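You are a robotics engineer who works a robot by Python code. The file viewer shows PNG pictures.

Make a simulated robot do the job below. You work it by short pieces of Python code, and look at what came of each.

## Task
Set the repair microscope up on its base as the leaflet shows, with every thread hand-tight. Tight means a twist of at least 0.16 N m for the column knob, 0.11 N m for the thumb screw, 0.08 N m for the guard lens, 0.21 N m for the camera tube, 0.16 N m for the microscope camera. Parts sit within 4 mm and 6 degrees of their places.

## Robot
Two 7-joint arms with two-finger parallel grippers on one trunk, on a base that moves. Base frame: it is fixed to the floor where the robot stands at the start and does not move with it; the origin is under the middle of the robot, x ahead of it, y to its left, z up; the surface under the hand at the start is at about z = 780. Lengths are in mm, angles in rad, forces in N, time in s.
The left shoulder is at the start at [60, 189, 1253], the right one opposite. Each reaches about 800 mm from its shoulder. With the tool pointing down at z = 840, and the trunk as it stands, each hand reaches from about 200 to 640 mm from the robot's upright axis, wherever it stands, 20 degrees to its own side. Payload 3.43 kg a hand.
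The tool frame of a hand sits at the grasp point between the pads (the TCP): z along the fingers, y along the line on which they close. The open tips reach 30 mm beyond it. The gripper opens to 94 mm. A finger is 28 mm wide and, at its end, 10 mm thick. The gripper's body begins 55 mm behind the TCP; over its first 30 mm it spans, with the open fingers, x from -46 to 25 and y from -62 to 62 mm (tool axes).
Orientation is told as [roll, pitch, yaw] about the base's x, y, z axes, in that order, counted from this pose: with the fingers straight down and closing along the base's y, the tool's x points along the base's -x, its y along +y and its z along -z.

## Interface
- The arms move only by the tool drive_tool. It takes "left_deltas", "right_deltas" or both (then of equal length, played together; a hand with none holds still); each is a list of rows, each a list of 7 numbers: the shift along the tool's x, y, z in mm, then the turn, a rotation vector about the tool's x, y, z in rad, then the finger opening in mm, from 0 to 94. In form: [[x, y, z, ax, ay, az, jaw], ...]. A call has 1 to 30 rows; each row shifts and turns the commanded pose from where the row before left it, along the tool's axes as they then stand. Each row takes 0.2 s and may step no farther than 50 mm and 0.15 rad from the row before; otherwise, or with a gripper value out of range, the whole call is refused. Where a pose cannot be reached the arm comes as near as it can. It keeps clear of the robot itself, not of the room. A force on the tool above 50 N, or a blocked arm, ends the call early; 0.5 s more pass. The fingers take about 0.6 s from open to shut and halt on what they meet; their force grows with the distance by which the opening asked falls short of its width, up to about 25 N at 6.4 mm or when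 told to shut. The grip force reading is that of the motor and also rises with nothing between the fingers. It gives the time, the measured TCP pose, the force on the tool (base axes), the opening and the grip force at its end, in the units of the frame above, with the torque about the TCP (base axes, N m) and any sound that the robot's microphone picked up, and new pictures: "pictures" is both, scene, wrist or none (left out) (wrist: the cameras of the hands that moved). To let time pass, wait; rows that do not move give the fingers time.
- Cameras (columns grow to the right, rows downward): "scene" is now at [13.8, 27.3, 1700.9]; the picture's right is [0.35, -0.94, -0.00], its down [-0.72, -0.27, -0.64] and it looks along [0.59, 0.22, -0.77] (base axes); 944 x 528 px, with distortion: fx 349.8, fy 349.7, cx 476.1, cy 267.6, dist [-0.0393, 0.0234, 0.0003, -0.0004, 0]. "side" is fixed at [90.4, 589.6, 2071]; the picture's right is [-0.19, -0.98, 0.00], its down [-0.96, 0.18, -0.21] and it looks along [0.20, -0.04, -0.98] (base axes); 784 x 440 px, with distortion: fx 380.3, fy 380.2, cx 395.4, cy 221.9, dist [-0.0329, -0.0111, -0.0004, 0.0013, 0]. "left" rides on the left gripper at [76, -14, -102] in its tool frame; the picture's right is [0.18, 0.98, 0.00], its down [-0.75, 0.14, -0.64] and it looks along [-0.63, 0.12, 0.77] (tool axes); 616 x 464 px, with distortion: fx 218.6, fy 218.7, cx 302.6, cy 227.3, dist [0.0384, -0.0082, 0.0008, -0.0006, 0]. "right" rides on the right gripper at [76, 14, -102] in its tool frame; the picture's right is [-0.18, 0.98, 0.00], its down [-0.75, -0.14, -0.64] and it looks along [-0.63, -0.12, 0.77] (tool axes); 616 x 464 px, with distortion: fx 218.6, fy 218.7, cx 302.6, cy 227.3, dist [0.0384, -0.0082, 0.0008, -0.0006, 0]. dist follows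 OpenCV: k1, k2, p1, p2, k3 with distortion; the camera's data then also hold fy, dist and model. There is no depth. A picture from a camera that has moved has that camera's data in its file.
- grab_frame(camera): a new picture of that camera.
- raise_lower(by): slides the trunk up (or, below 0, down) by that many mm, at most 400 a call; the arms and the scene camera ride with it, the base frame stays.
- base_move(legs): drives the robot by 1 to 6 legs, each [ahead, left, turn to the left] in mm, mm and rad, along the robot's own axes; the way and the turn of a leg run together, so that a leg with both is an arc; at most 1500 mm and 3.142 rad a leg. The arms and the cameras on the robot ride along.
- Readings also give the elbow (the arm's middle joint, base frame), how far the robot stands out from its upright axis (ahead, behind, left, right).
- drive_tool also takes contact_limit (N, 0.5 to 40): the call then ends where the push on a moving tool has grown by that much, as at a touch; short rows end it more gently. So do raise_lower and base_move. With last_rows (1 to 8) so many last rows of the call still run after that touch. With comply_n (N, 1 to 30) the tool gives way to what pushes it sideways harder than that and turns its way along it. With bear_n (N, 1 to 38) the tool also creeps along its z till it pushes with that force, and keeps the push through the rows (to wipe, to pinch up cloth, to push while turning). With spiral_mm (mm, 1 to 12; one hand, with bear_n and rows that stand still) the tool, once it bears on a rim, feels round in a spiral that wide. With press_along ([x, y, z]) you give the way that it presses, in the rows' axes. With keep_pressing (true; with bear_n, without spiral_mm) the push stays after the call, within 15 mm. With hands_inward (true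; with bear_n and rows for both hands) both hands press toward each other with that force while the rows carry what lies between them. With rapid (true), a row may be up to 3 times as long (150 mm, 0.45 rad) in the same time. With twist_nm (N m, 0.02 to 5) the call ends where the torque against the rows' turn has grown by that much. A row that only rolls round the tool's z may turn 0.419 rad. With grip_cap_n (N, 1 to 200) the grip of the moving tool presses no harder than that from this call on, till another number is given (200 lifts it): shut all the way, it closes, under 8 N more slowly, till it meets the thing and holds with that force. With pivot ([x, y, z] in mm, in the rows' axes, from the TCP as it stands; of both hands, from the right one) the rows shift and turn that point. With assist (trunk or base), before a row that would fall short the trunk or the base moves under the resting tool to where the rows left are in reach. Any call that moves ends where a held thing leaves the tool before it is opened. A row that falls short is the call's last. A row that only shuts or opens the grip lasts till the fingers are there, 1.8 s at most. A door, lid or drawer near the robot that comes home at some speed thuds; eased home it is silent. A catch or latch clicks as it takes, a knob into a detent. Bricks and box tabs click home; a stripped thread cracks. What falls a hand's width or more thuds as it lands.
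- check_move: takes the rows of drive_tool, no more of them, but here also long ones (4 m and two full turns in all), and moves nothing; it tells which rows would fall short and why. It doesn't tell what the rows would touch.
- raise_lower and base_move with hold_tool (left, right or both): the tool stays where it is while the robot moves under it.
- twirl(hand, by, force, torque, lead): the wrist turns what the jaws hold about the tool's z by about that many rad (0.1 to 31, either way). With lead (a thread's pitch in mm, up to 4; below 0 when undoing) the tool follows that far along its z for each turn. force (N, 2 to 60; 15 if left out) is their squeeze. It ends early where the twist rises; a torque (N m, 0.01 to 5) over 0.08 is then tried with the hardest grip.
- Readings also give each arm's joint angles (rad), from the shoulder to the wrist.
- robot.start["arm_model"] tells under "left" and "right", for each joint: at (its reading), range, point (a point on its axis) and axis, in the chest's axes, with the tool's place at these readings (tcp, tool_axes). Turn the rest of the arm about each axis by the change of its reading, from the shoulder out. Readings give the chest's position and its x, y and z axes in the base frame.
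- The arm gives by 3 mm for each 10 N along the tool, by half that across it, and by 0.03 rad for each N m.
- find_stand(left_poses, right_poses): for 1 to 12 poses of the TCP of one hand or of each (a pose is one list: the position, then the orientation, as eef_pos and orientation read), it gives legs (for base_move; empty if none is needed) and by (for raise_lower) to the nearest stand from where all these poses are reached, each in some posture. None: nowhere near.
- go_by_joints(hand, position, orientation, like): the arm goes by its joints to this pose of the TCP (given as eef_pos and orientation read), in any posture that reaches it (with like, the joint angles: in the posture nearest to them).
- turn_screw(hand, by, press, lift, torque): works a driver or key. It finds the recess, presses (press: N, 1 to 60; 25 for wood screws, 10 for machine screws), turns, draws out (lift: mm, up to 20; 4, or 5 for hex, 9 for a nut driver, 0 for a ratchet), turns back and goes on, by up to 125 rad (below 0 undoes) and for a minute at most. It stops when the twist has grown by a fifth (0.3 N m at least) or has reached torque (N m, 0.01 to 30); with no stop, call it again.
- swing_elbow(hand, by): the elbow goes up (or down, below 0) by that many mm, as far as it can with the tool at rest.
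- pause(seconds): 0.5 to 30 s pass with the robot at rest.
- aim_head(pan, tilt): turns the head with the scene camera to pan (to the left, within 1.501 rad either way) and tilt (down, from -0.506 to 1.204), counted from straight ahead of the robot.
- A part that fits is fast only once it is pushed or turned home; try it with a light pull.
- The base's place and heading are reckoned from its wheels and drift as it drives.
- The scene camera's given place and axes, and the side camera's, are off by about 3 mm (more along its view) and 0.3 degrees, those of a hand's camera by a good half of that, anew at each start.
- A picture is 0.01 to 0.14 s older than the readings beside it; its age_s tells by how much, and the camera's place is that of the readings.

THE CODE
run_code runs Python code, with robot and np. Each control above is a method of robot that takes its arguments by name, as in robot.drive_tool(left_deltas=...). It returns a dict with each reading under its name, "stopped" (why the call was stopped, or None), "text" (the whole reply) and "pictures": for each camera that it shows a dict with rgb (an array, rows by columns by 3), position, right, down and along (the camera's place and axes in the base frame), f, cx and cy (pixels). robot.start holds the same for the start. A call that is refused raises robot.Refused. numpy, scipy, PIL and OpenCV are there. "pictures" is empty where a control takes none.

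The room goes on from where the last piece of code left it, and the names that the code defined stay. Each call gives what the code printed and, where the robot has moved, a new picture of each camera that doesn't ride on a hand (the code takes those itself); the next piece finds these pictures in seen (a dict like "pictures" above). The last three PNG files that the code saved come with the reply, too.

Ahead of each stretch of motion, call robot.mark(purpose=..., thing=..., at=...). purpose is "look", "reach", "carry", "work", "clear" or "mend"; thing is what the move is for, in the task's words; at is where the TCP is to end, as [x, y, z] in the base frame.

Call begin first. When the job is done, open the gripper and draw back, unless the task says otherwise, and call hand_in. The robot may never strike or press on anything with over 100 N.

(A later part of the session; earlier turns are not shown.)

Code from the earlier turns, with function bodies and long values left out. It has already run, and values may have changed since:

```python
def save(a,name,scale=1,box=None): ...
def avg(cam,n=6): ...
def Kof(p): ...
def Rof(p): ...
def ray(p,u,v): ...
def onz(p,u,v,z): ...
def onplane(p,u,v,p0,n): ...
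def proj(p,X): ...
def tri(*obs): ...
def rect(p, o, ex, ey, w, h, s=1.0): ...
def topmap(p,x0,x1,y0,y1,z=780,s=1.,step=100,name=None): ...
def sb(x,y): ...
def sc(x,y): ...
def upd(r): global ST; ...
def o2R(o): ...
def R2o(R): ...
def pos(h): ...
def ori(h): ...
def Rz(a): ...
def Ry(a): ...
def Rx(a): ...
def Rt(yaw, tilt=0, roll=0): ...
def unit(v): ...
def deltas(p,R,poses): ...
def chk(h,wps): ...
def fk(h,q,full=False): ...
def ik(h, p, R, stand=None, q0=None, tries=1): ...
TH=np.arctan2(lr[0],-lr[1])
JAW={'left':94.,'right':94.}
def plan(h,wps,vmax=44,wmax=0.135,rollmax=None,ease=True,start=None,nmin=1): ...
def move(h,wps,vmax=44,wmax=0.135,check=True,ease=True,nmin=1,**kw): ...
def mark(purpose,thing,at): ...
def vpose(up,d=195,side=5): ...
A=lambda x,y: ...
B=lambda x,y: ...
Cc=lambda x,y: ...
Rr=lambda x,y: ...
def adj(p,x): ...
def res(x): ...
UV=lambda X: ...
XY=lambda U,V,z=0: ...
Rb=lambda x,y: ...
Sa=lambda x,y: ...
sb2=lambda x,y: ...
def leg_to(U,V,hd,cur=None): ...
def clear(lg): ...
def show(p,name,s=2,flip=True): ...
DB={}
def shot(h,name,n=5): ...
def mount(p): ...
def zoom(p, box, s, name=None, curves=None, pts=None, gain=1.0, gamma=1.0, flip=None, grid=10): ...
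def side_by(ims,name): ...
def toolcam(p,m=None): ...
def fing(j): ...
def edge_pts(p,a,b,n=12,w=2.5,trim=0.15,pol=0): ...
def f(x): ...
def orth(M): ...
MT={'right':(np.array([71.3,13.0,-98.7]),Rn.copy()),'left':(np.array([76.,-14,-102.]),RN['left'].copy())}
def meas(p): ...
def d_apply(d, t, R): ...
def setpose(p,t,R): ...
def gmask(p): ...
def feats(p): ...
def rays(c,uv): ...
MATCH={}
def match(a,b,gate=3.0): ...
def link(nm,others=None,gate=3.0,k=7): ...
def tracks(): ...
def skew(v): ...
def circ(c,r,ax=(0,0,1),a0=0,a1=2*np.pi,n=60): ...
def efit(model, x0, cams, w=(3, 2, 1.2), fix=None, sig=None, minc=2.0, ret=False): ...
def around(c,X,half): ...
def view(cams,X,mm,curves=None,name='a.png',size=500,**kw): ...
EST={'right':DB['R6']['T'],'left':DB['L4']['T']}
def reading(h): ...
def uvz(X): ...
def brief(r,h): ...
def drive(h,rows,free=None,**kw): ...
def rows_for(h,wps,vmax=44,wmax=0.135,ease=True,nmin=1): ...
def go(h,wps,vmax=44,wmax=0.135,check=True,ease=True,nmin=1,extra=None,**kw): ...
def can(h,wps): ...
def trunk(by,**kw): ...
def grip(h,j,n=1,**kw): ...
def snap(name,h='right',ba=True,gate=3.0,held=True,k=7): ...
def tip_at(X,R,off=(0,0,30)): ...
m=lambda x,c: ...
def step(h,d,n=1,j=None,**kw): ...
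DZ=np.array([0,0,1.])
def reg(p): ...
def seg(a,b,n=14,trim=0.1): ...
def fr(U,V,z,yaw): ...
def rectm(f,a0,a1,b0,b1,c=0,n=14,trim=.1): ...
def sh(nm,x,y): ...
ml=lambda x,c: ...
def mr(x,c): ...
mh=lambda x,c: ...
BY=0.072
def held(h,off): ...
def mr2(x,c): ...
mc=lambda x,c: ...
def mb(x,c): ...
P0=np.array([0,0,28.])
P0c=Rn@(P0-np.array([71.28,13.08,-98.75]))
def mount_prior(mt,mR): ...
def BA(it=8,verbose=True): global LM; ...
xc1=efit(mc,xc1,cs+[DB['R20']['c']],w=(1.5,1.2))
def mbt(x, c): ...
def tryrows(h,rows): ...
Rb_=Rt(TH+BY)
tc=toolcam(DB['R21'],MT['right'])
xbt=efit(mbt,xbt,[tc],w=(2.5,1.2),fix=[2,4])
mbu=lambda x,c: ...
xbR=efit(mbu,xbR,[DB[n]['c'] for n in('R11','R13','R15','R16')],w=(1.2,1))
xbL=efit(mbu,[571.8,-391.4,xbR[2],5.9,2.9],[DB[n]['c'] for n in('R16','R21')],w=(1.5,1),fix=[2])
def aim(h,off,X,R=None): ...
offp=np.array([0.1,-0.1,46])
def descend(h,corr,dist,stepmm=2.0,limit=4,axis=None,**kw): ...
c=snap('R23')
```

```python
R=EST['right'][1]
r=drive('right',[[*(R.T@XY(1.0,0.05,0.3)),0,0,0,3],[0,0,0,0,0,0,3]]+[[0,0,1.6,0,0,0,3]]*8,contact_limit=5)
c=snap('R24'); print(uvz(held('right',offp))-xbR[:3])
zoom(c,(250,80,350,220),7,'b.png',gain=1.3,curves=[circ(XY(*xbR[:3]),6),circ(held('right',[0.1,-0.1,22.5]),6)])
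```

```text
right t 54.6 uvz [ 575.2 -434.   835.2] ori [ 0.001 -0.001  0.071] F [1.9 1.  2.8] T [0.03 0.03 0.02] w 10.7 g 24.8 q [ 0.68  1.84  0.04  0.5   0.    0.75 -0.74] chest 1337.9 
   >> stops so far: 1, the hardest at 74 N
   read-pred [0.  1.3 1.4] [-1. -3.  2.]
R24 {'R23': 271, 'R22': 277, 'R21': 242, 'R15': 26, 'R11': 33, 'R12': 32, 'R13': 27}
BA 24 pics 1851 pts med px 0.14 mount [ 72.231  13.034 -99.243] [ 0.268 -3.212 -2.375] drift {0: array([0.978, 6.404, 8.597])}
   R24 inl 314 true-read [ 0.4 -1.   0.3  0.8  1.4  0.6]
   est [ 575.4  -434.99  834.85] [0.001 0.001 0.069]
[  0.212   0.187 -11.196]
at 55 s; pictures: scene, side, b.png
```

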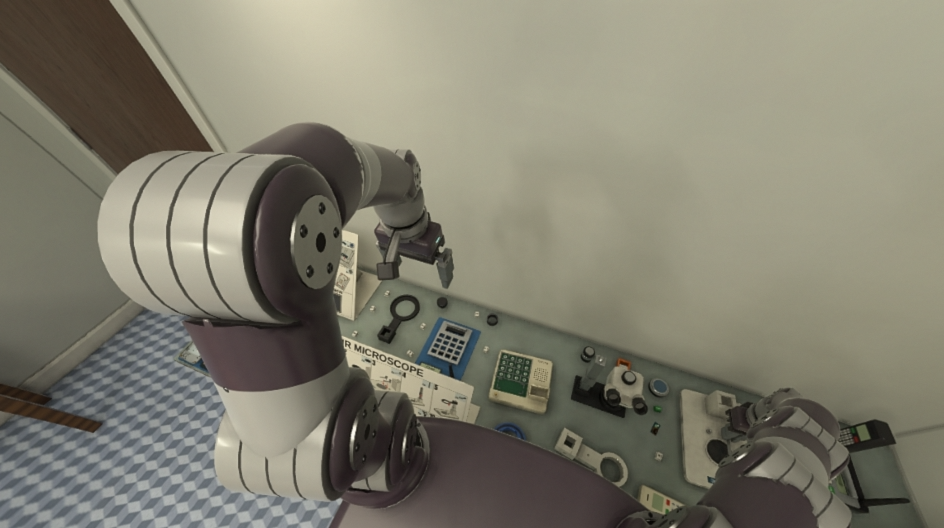

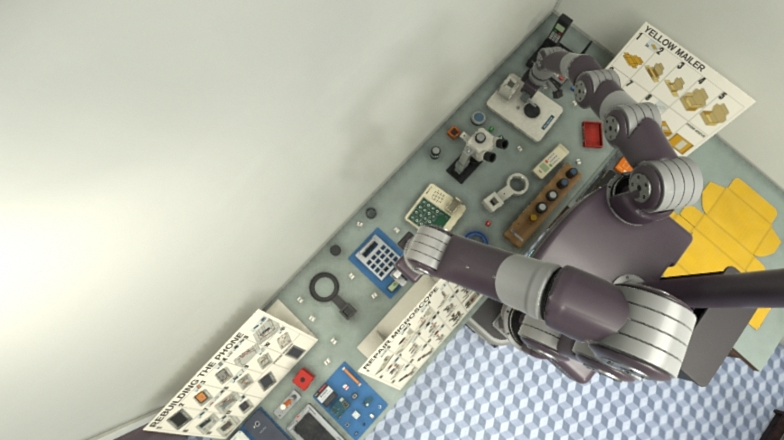

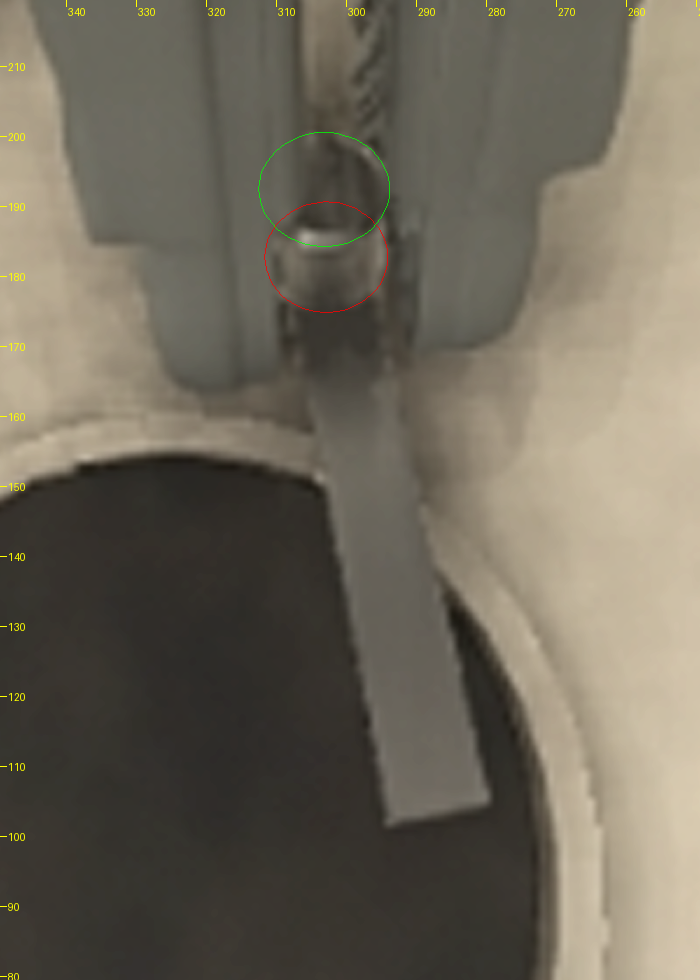

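```python
mark('work','stage clip',EST['right'][0])
r=drive('right',[[0,0,0,0,0,0,3]]*5,bear_n=12)
r=drive('right',[[0,0,-1.2,0,0,0,3]]*4+[[0,0,0,0,0,0,3]]*3,contact_limit=16)
```

```text
right t 55.9 uvz [ 575.3 -434.   835.2] ori [0.001 0.001 0.071] F [-2.2  2.2 11.6] T [0.08 0.09 0.01] w 10.7 g 24.7 q [ 0.68  1.87  0.02  0.48  0.    0.78 -0.74] chest 1338.8 
   >> stops so far: 1, the hardest at 74 N
right t 57.5 uvz [ 575.3 -434.1  835.2] ori [ 0.001 -0.001  0.071] F [1.  0.8 0.9] T [ 0.03 -0.04 -0.01] w 10.7 g 25.3 q [ 0.68  1.84  0.04  0.51  0.    0.75 -0.74] chest 1338.9 
   >> stops so far: 1, the hardest at 74 N
   read-pred [ 0.1 -0.1 -4.8] [ 0. -2.  0.]
at 58 s; pictures: scene, side
```

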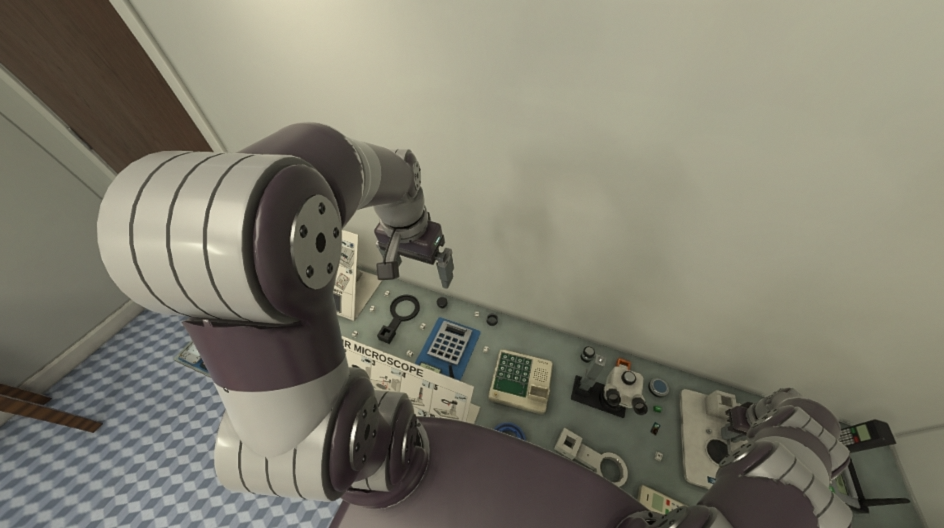

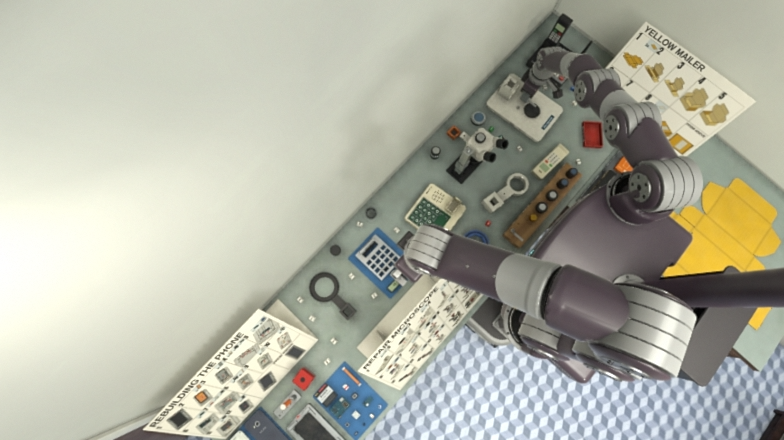

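```python
EST['right']=DB['R24']['T']
r=drive('right',[[0,0,-0.8,0,0,0,3]]*2+[[0,0,0,0,0,0,3]]*3,contact_limit=5)
```

```text
right t 58.7 uvz [ 575.4 -433.2  835.6] ori [0.003 0.001 0.071] F [ 0.3  0.4 -0.3] T [ 0.04 -0.07  0.  ] w 10.7 g 24.9 q [ 0.68  1.83  0.05  0.52  0.    0.75 -0.74] chest 1338.9 
   >> stops so far: 1, the hardest at 74 N
   read-pred [-0.   1.8 -0.8] [2. 0. 1.]
at 59 s; pictures: scene, side
```

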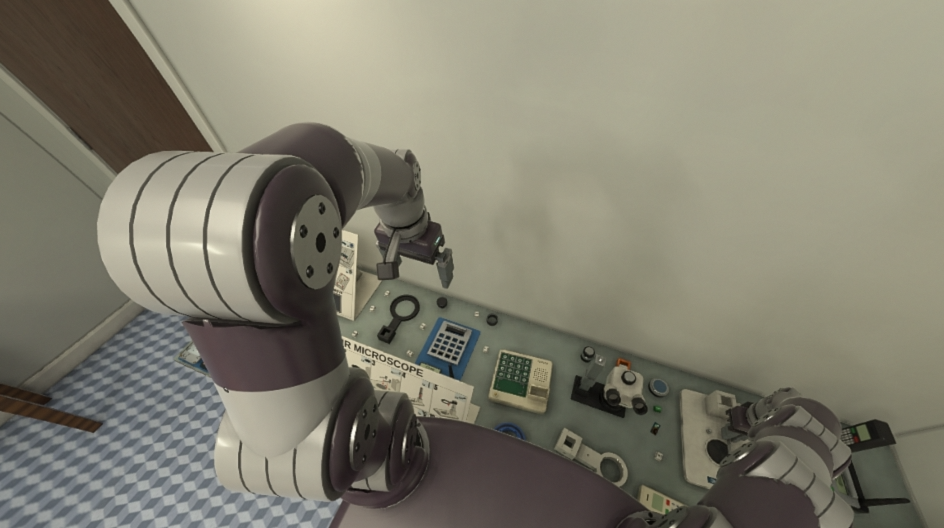

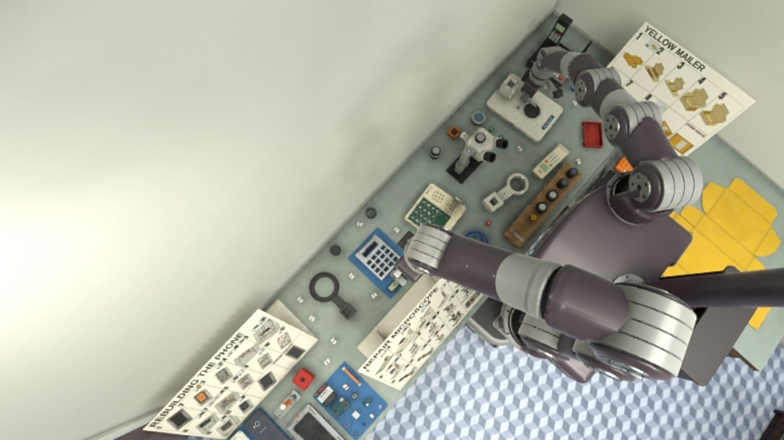

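```python
def snap(name,h='right',ba=True,gate=3.0,held=True,k=7,keep=True):
    p=shot(h,name); p['held']=held; reg(p)
    if ba:
        feats(p); link(name,gate=gate,k=k); BA(verbose=1); EST[h]=p['T']
        if not keep: unlink(name)
    else: setpose(p,*EST[h])
    print('   est',np.round(uvz(EST[h][0]),2),np.round(R2o(EST[h][1])-[0,0,TH],4)); return p['c']
def unlink(name):
    for k in [k for k in MATCH if name in k]: del MATCH[k]
    DB[name].pop('uv',None)
def mount_prior(mt,mR):
    Xm=P0-mt; c=mR@Xm; d=unit(P0c); e1=unit(np.cross(d,[0,1,0])); e2=np.cross(d,e1)
    Wt=np.array([e1/0.08,e2/0.15,d/0.35]); return Wt@np.c_[-mR,mR@skew(Xm[None])[0]],Wt@(c-P0c)
for n in('R12','R14','R22','R23'): unlink(n)
c=snap('R25'); print(uvz(DB['R25']['T'][0]-DB['R24']['T'][0])); unlink('R25')
side_by([zoom(DB[n]['c'],(250,80,350,220),7,gain=1.3) for n in('R24','R25')],'a.png')
```

```text
R25 {'R24': 330, 'R21': 232, 'R15': 31, 'R11': 34, 'R13': 26, 'R10': 15, 'R9': 10}
BA 21 pics 1638 pts med px 0.12 mount [ 71.778  12.983 -98.613] [ 0.385 -3.043 -2.173] drift {0: array([0.972, 6.633, 8.619])}
   R25 inl 344 true-read [ 0.  -0.9  0.4  1.5 -0.5  0.5]
   est [ 575.21 -434.91  835.92] [0.003 0.    0.07 ]
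[-0.09   0.019  1.055]
at 59 s; pictures: a.png
```

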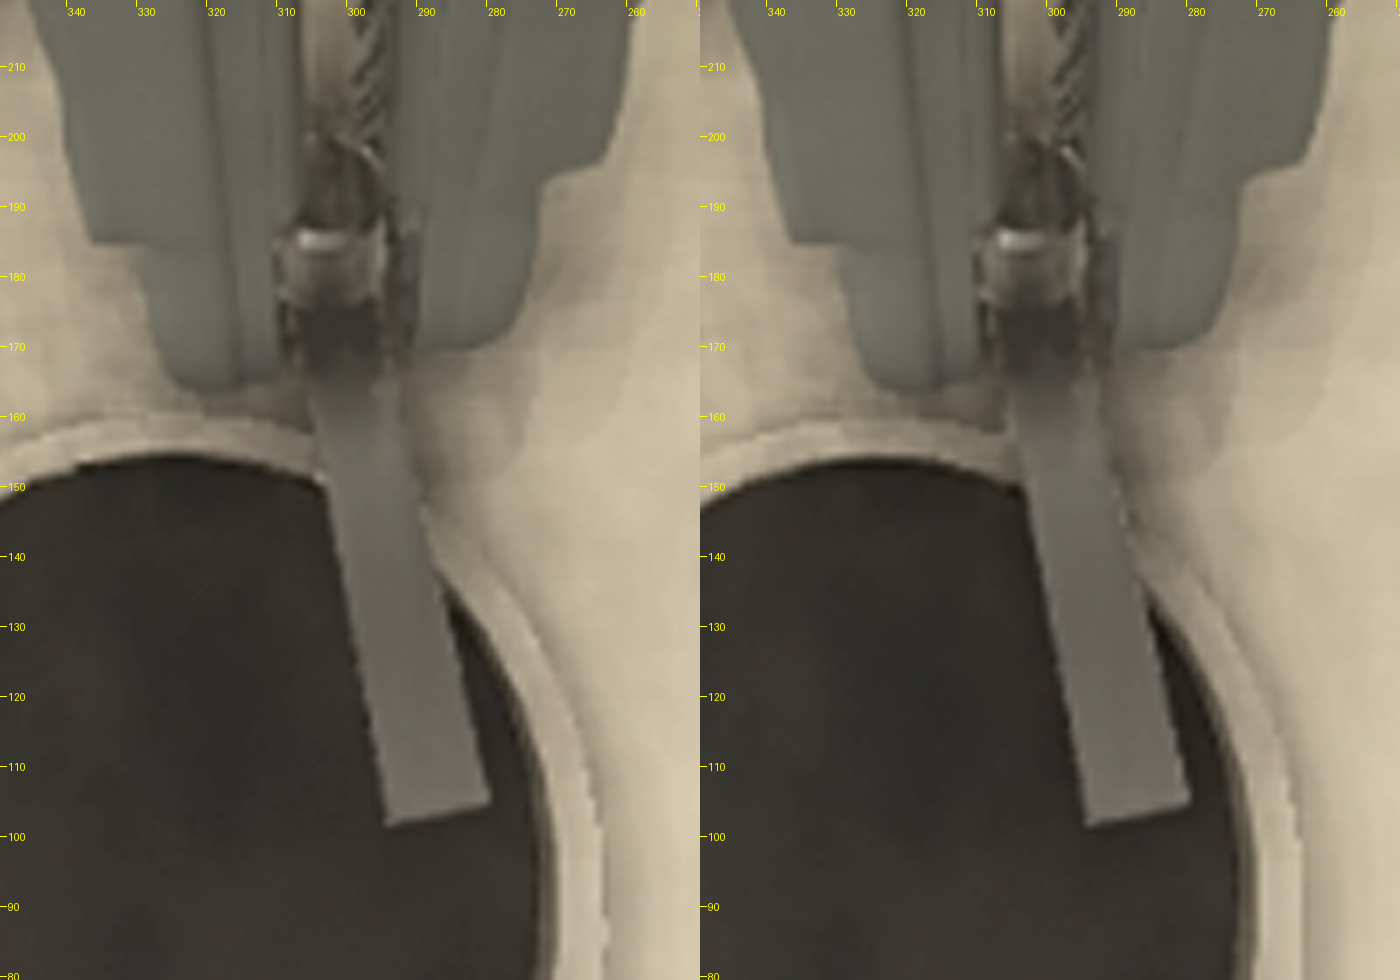

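```python
r=drive('right',[[0,0,1.0,0,0,0,3]]*2+[[0,0,0,0,0,0,3]])
mark('clear','stage clip',EST['right'][0]+[0,0,40])
r=drive('right',[[0,0,-0.5,0,0,0,20],[0,0,-15,0,0,0,22],[0,0,-25,0,0,0,22]])
c=snap('R26',held=False)
zoom(c,(230,50,370,220),6,'a.png',gain=1.3)
mark('reach','stage clip',XY(296.6,-15.7,839))
def go2(h,cands,**kw):
    # first candidate path that is in reach
    for vm in (kw.pop('vmax',44),34,27):
        for wps in cands:
            rows=rows_for(h,wps,vm,kw.get('wmax',0.135))
            if len(rows)>30: continue
            t=tryrows(h,rows)
            if 'every row is in reach' in t: return go(h,wps,vmax=vm,check=False,**kw)
    print('CHECK',t); raise RuntimeError('not in reach')
R=EST['right'][1]
r=go2('right',[[(XY(560,-425,905),None),(XY(U,V,915),Rz(-.04)@R),(XY(310,-25,900),Rt(TH),22),(XY(296.6,-15.7,858),Rt(TH),22)] for U,V in[(420,-290),(400,-240),(380,-260)]])
c=snap('R27',held=False)
zoom(c,(230,70,370,220),7,'b.png',gain=1.3,curves=mc(xc1,0))
```

```text
right t 59.4 uvz [ 575.8 -434.1  834.3] ori [ 0.    -0.001  0.071] F [ 0.4 -1.8  2.2] T [-0.03  0.01 -0.01] w 10.7 g 25.0 q [ 0.68  1.84  0.05  0.51  0.    0.75 -0.74] chest 1339.0 
   >> stops so far: 1, the hardest at 74 N
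   read-pred [0.6 0.8 0.4] [-2. -1.  1.]
right t 60.9 uvz [ 574.9 -434.1  874.9] ori [-0.001  0.     0.077] F [ 0.9 -0.4  0. ] T [-0.03  0.02  0.  ] w 21.3 g 0.0 q [ 0.68  1.59  0.18  0.71  0.    0.66 -0.74] chest 1338.9 
   >> stops so far: 1, the hardest at 74 N
   read-pred [-0.4  0.6  0.4] [-3. -0.  7.]
R26 {'R21': 358, 'R24': 223, 'R10': 52, 'R15': 37, 'R11': 26, 'R13': 21, 'R9': 22}
BA 21 pics 1690 pts med px 0.13 mount [ 71.791  12.984 -98.597] [ 0.416 -3.148 -2.229] drift {0: array([0.969, 6.619, 8.589])}
   R26 inl 395 true-read [-0.3 -0.8  0.7  0.1 -1.5  0.4]
   est [ 575.21 -435.51  874.59] [-0.001 -0.002  0.075]
right t 64.9 uvz [297.4 -15.4 860.1] ori [-0.005  0.002 -0.   ] F [0.1 0.  0. ] T [-0.02  0.02 -0.02] w 21.3 g 0.0 q [-0.72  1.07  0.94  1.66  0.   -0.53  0.74] chest 1338.0 
   >> stops so far: 1, the hardest at 74 N
   read-pred [0.8 0.3 2.1] [-5.  2. -0.]
R27 {'R18': 40, 'R19': 39, 'R20': 31, 'R17': 30, 'R4': 8, 'R0': 10, 'R6': 0}
BA 22 pics 1719 pts med px 0.13 mount [ 71.734  12.922 -98.636] [ 0.068 -2.673 -2.478] drift {0: array([1.081, 6.59 , 8.558])}
   R27 inl 68 true-read [ 0.2  0.2 -0.3  0.5 -0.1  0.2]
   est [297.76 -14.85 859.47] [-0.004  0.001 -0.001]
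at 65 s; pictures: scene, side, a.png, b.png
```

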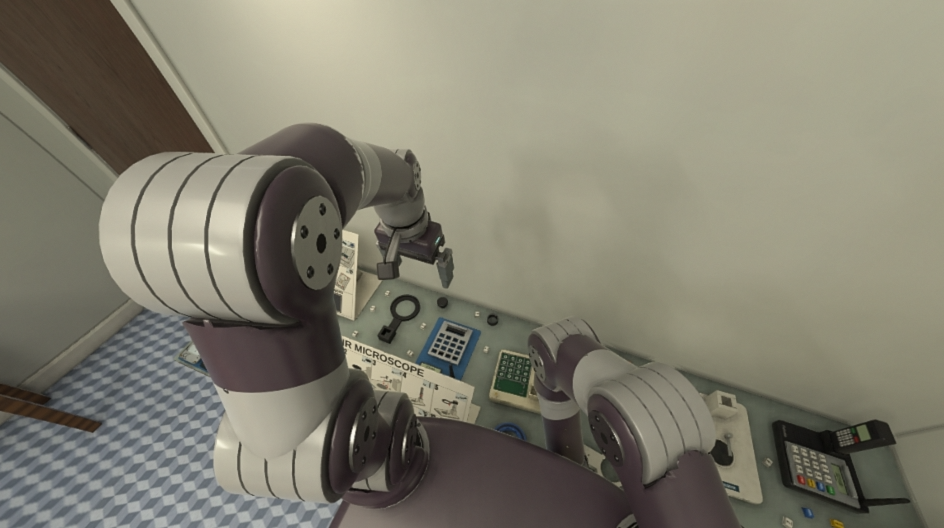

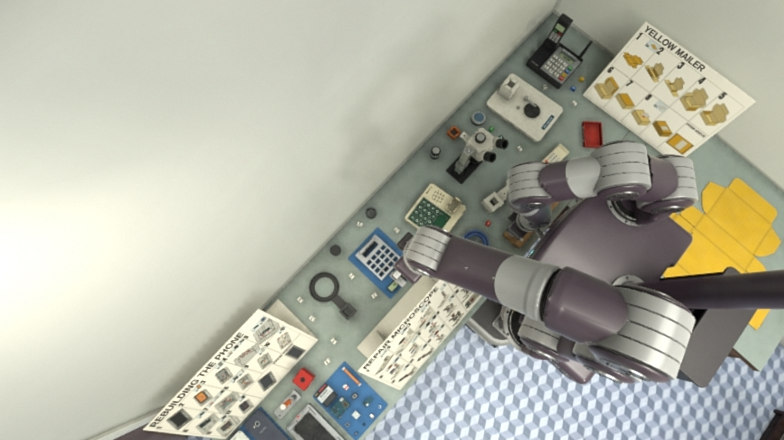

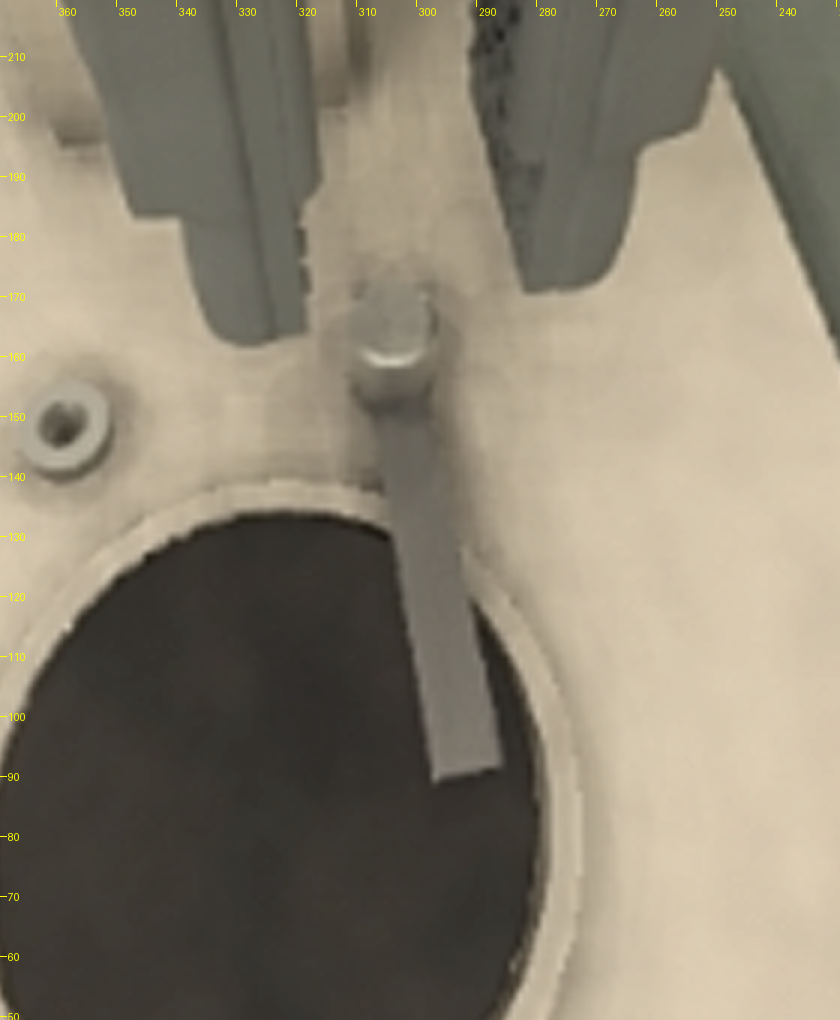

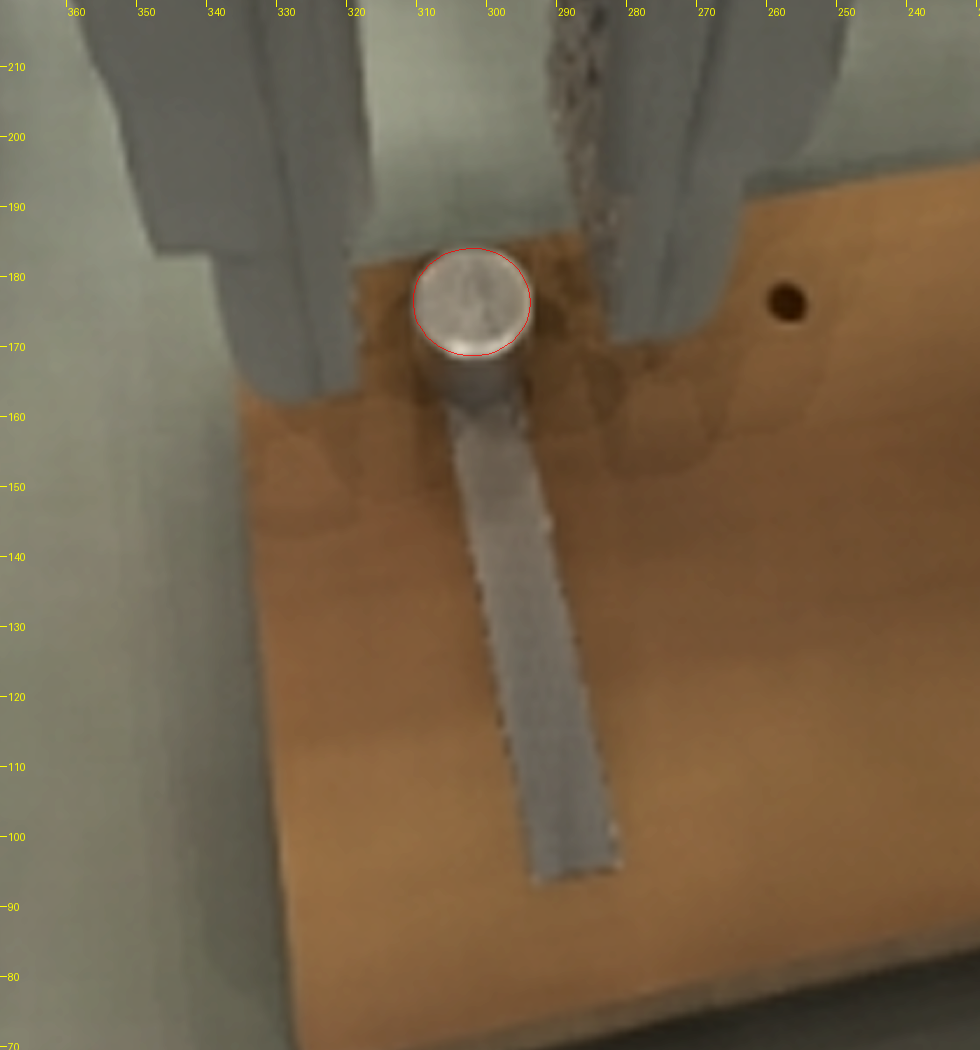

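```python
for z in (800,803,806,809): print(z,uvz(onz(c,257,176.3,z)))
xc1=efit(mc,xc1,[DB[n]['c'] for n in('R17','R18','R19','R20','R27')],w=(1.5,1.2))
xb=efit(mb,[575,-435.2,799,BY,4,47.8],[DB['R26']['c']],w=(2,1.2),fix=[0,2]); 
e=XY(xc1[0],xc1[1],0)-EST['right'][0]; e[2]=0
r=descend('right',e,EST['right'][0][2]-839.8,stepmm=4,limit=3)
```

```text
800 [298.54  -52.268 800.   ]
803 [297.167 -51.306 803.   ]
806 [295.794 -50.344 806.   ]
809 [294.422 -49.382 809.   ]
   fit [296.442 -15.716 816.769   5.946] n 198 med 0.16
   fit [ 575.    -434.905  799.       0.078    4.034   47.677] n 39 med 0.10
right t 66.3 uvz [294.5 -16.5 839.9] ori [-0.005  0.002 -0.   ] F [-0.4 -0.1 -0.9] T [-0.01 -0.01 -0.01] w 21.3 g 0.0 q [-0.73  1.14  0.94  1.59  0.   -0.53  0.74] chest 1338.0 
   >> stops so far: 1, the hardest at 74 N
   read-pred [-1.9 -0.8  0.1] [-2.  1.  0.]
at 66 s; pictures: scene, side
```

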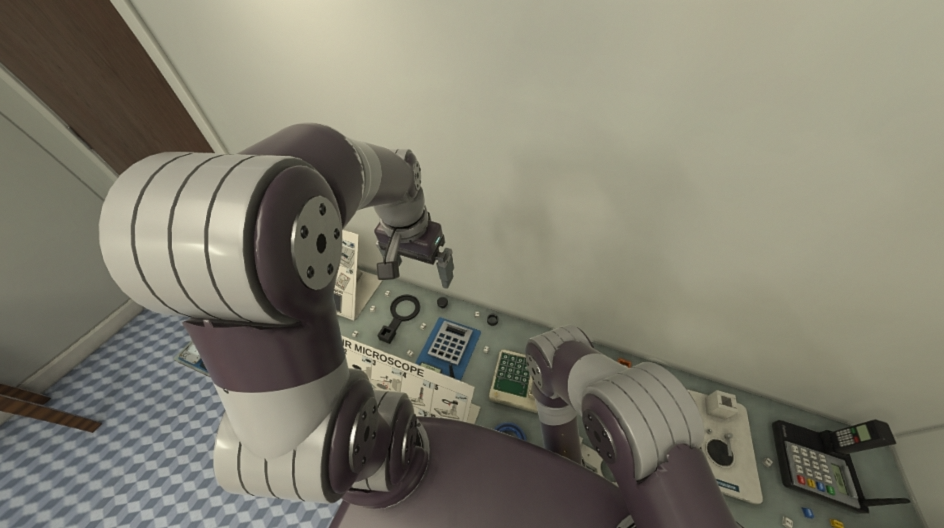

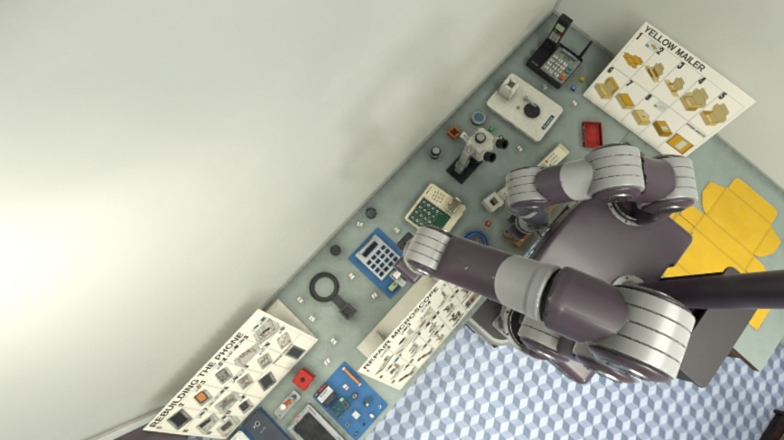

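```python
c=snap('R28',held=False,keep=False)
e=XY(xc1[0],xc1[1],0)-EST['right'][0]; e[2]=0; print(uvz(e)); R=EST['right'][1]
r=drive('right',[[*(R.T@(0.7*e)),0,0,0,18],[0,0,0,0,0,0,14],[0,0,0,0,0,0,9],[0,0,0,0,0,0,3]])
mark('carry','stage clip',XY(572,-391.4,836))
R=EST['right'][1]; t=EST['right'][0]
r=step('right',14*DZ,n=2,contact_limit=12)
if not r['stopped']:
    r=go2('right',[[(XY(303,-22,895),None),(XY(U,V,905),Rz(.04)@R),(XY(565,-388,895),Rb_),(XY(xbL[0],xbL[1],855),Rb_)] for U,V in[(420,-280),(400,-240),(380,-260)]])
    c=snap('R29')
    tc=toolcam(DB['R29'],MT['right']); xbt2=efit(mbt,xbt,[tc],w=(2.5,1.2),fix=[2,4])
    tc=toolcam(DB['R21'],MT['right']); xbt=efit(mbt,xbt,[tc],w=(2.5,1.2),fix=[2,4])
    side_by([zoom(DB['R21']['c'],(250,80,350,220),7,gain=1.3),zoom(c,(250,80,350,220),7,gain=1.3,curves=[circ(XY(*xbL[:3]),6)])],'a.png')
```

```text
R28 {'R27': 53, 'R19': 34, 'R20': 27, 'R18': 25, 'R17': 13, 'R4': 0, 'R0': 3}
BA 23 pics 1755 pts med px 0.13 mount [ 71.74   12.912 -98.63 ] [ 0.095 -2.717 -2.669] drift {0: array([1.116, 6.561, 8.486])}
   R28 inl 46 true-read [ 0.1  0.7  0.3 -0.4  0.2 -0.8]
   est [294.81 -16.1  840.04] [-0.003  0.002  0.001]
[1.632 0.38  0.   ]
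right t 67.5 uvz [296.4 -15.5 839.7] ori [0.    0.005 0.003] F [-0.3  0.5  1.8] T [ 0.01  0.03 -0.02] w 10.7 g 25.1 q [-0.72  1.15  0.94  1.59 -0.01 -0.53  0.74] chest 1338.1 
   >> stops so far: 1, the hardest at 74 N
   read-pred [ 0.5  0.4 -0.3] [3. 3. 2.]
right t 68.4 uvz [296.3 -13.9 854.4] ori [0.    0.005 0.003] F [-1.   0.3  0.1] T [-0.01 -0.02  0.  ] w 10.7 g 24.7 q [-0.72  1.09  0.94  1.64 -0.01 -0.53  0.74] chest 1338.0 
   >> stops so far: 1, the hardest at 74 N
   read-pred [0.2 1.9 0.4] [2. 2. 1.]
right t 72.2 uvz [ 572.9 -391.4  855.6] ori [ 0.003 -0.002  0.072] F [ 0.5 -0.2 -0.5] T [0.01 0.03 0.03] w 10.7 g 24.7 q [ 0.62  1.53  0.27  0.79  0.    0.55 -0.67] chest 1337.7 
   >> stops so far: 1, the hardest at 74 N
   read-pred [ 0.9 -0.   0.6] [ 3. -2. -0.]
R29 {'R15': 32, 'R21': 164, 'R24': 155, 'R26': 167, 'R11': 24, 'R13': 22, 'R10': 27}
BA 23 pics 1788 pts med px 0.13 mount [ 71.738  12.894 -98.641] [-0.127 -2.659 -2.559] drift {0: array([1.112, 6.587, 8.627])}
   R29 inl 225 true-read [-0.5 -0.1 -0.3  1.6  1.5  1.3]
   est [ 572.77 -392.35  855.61] [0.002 0.    0.07 ]
   fit [ 0.079 -0.186 36.5   -0.01   0.   ] n 44 med 0.24
   fit [ 0.594 -0.123 36.5   -0.002  0.   ] n 44 med 0.17
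at 72 s; pictures: scene, side, a.png
```

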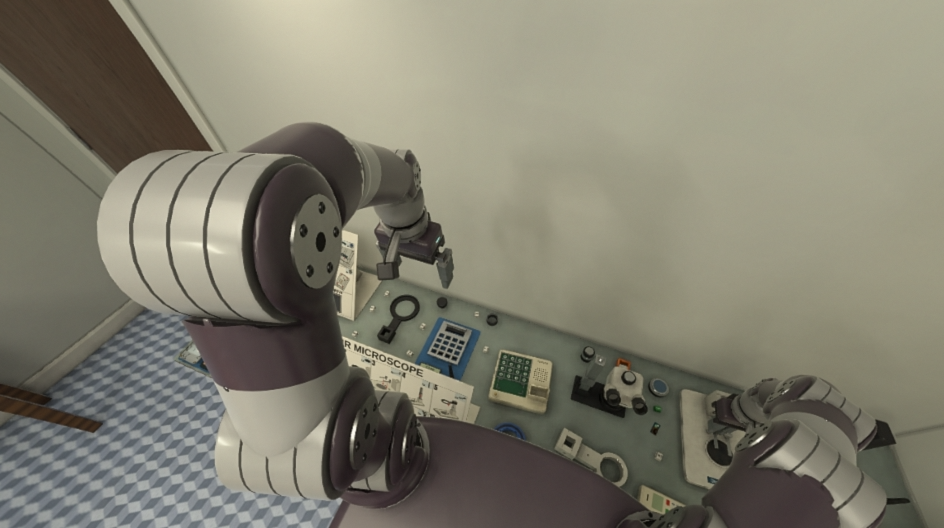

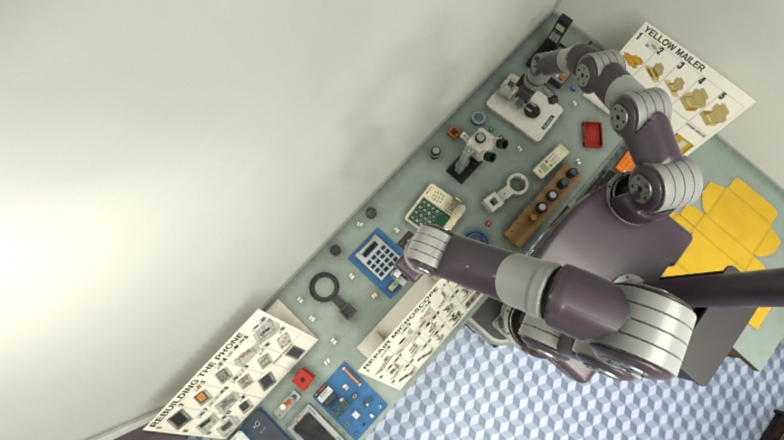

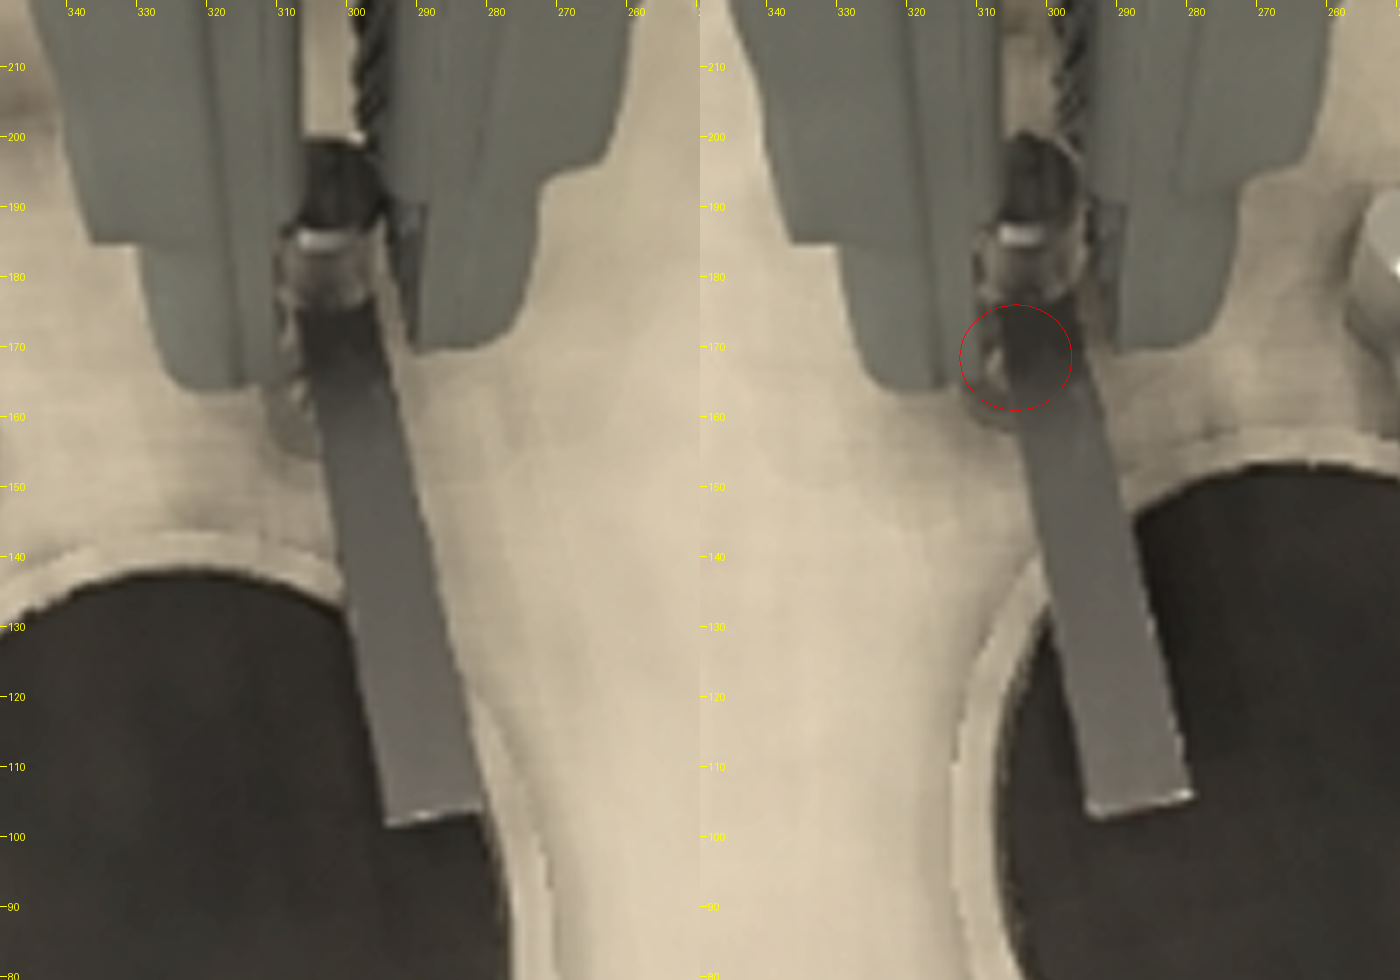

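```python
xbR=efit(mbu,xbR,[DB[n]['c'] for n in('R11','R13','R15','R16')],w=(1.2,1))
xbL=efit(mbu,xbL,[DB[n]['c'] for n in('R16','R21','R24','R26')],w=(1.5,1),fix=[2])
offp=np.array([-0.3,-0.15,46.5])
e=XY(xbL[0],xbL[1])-held('right',offp); e[2]=0; print(uvz(e))
r=descend('right',0.7*e,22,limit=4)
c=snap('R30',keep=False); print(uvz(held('right',offp))-xbL[:3])
```

```text
fit [ 575.167 -434.846  799.655    5.922    2.944] n 183 med 0.07
   fit [ 571.707 -390.755  800.045    5.887    3.083] n 189 med 0.13
[-1.358  1.647  0.   ]
right t 75.1 uvz [ 571.4 -390.8  834.2] ori [ 0.003 -0.004  0.072] F [1.5 0.7 0.5] T [ 0.03 -0.04 -0.01] w 10.7 g 24.2 q [ 0.62  1.62  0.24  0.72  0.    0.56 -0.67] chest 1337.7 STOP stopped in row 11 (right hand): the force on the tool changed by as much as was asked; the commanded pose now lies on the row's line, as far along as the tool got
   >> stops so far: 1, the hardest at 74 N | stopped in row 11 (right hand): the force on the tool changed by as much as was asked; the commanded pose now lies on the row's line, as far along as the tool got
R30 {'R29': 135, 'R11': 33, 'R15': 34, 'R13': 28, 'R24': 94, 'R21': 81, 'R26': 91}
BA 24 pics 1833 pts med px 0.14 mount [ 71.754  12.872 -98.672] [-0.306 -2.578 -2.629] drift {0: array([1.127, 6.594, 8.652])}
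   R30 inl 153 true-read [-0.5 -0.5  0.3  1.7 -0.2  1. ]
   est [ 571.48 -390.76  834.74] [ 0.002 -0.003  0.07 ]
[  0.209  -0.026 -11.807]
at 75 s; pictures: scene, side
```

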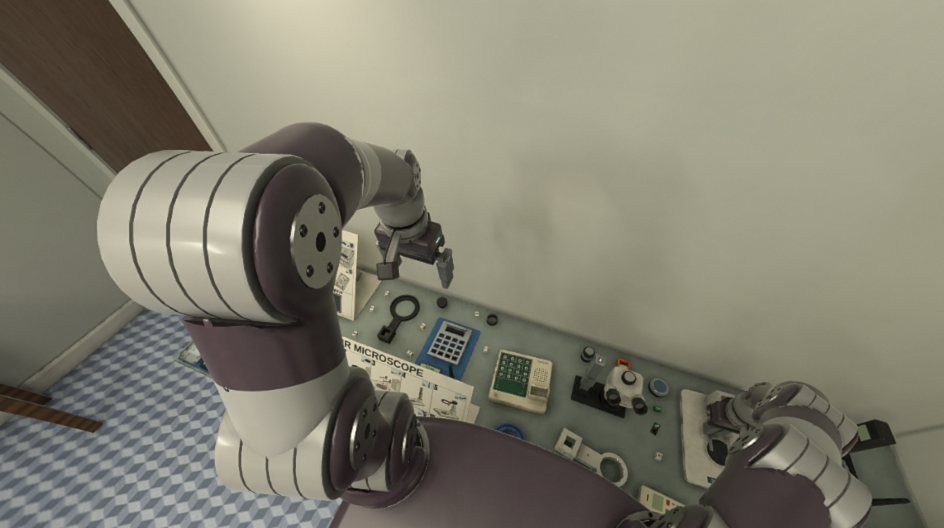

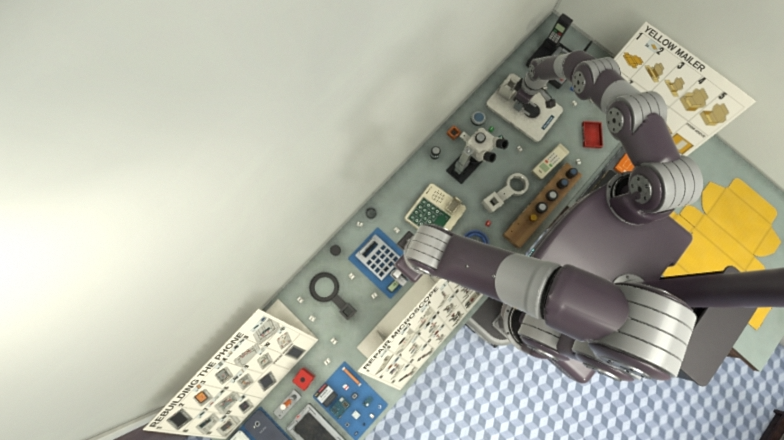

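```python
mark('work','stage clip',EST['right'][0])
r=drive('right',[[0,0,1.6,0,0,0,3]]*2+[[0,0,0,0,0,0,3],[0,0,-3.2,0,0,0,3]],contact_limit=20)
mark('clear','stage clip',XY(595,-400,975))
r=drive('right',[[0,0,-0.3,0,0,0,20],[0,0,-20,0,0,0,22]])
mark('reach','column',XY(567,-58,1000))
r=go('right',[(XY(575,-392,915),None,50),(XY(605,-402,975),None,66)])
c=snap('R31',held=False); show(DB['R31'],'a.png',2.5)
r=go('right',[(XY(570,-300,1055),Rt(TH+0.03),60),(XY(545,-70,1075),Rt(TH),56)])
c=snap('R32',held=False); show(DB['R32'],'b.png',2.5)
```

```text
right t 76.2 uvz [ 571.4 -390.8  834.2] ori [ 0.003 -0.002  0.072] F [0.6 0.3 0.8] T [-0.   -0.02 -0.01] w 10.7 g 24.9 q [ 0.62  1.62  0.24  0.72  0.    0.56 -0.67] chest 1337.6 
   >> stops so far: 1, the hardest at 74 N
   read-pred [-0.1 -0.  -0.5] [1. 1. 2.]
right t 77.6 uvz [ 571.2 -391.3  853.2] ori [ 0.005 -0.002  0.072] F [-0.4  0.2  0. ] T [ 0.02 -0.03  0.  ] w 21.7 g 0.0 q [ 0.62  1.53  0.28  0.79  0.    0.54 -0.68] chest 1337.7 
   >> stops so far: 1, the hardest at 74 N
   read-pred [-0.2 -0.5 -1.7] [3. 1. 2.]
right t 78.9 uvz [ 605.1 -401.5  974. ] ori [0.003 0.004 0.069] F [ 0.3 -0.8 -0.7] T [-0.01 -0.01  0.03] w 65.9 g 0.2 q [ 0.59  1.23  0.28  0.96  0.    0.69 -0.65] chest 1337.7 
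   >> stops so far: 1, the hardest at 74 N
   read-pred [ 0.1  0.5 -1. ] [-0.  6. -2.]
R31 {'R16': 61, 'R10': 39, 'R26': 157, 'R21': 124, 'R9': 11, 'R29': 79, 'R24': 73}
BA 24 pics 1860 pts med px 0.14 mount [ 71.749  12.938 -98.662] [ 0.217 -2.592 -2.576] drift {0: array([1.151, 6.631, 8.587])}
   R31 inl 222 true-read [ 0.5 -0.7  0.3  1.6 -0.9 -0.5]
   est [ 605.77 -401.03  974.9 ] [0.001 0.002 0.069]
right t 81.4 uvz [ 545.2  -71.1 1075. ] ori [-0.    -0.001  0.008] F [ 0.1 -0.3  0. ] T [0.01 0.   0.01] w 56.6 g 0.1 q [-0.13  0.52  0.56  1.67  0.    0.38  0.13] chest 1338.5 
   >> stops so far: 1, the hardest at 74 N
   read-pred [ 0.2 -1.1  0. ] [ 0. -1.  8.]
R32 {'R4': 126, 'L0': 114, 'L3': 94, 'R5': 70, 'R6': 55, 'R17': 0, 'R7': 1}
BA 25 pics 1991 pts med px 0.14 mount [ 71.741  12.926 -98.657] [ 0.035 -2.59  -2.411] drift {0: array([1.2  , 6.672, 8.719])}
   R32 inl 244 true-read [-0.   1.   0.3 -0.4 -0.5 -0. ]
   est [ 545.4   -70.37 1075.97] [ 0.001 -0.003  0.007]
at 81 s; pictures: scene, side, a.png, b.png
```

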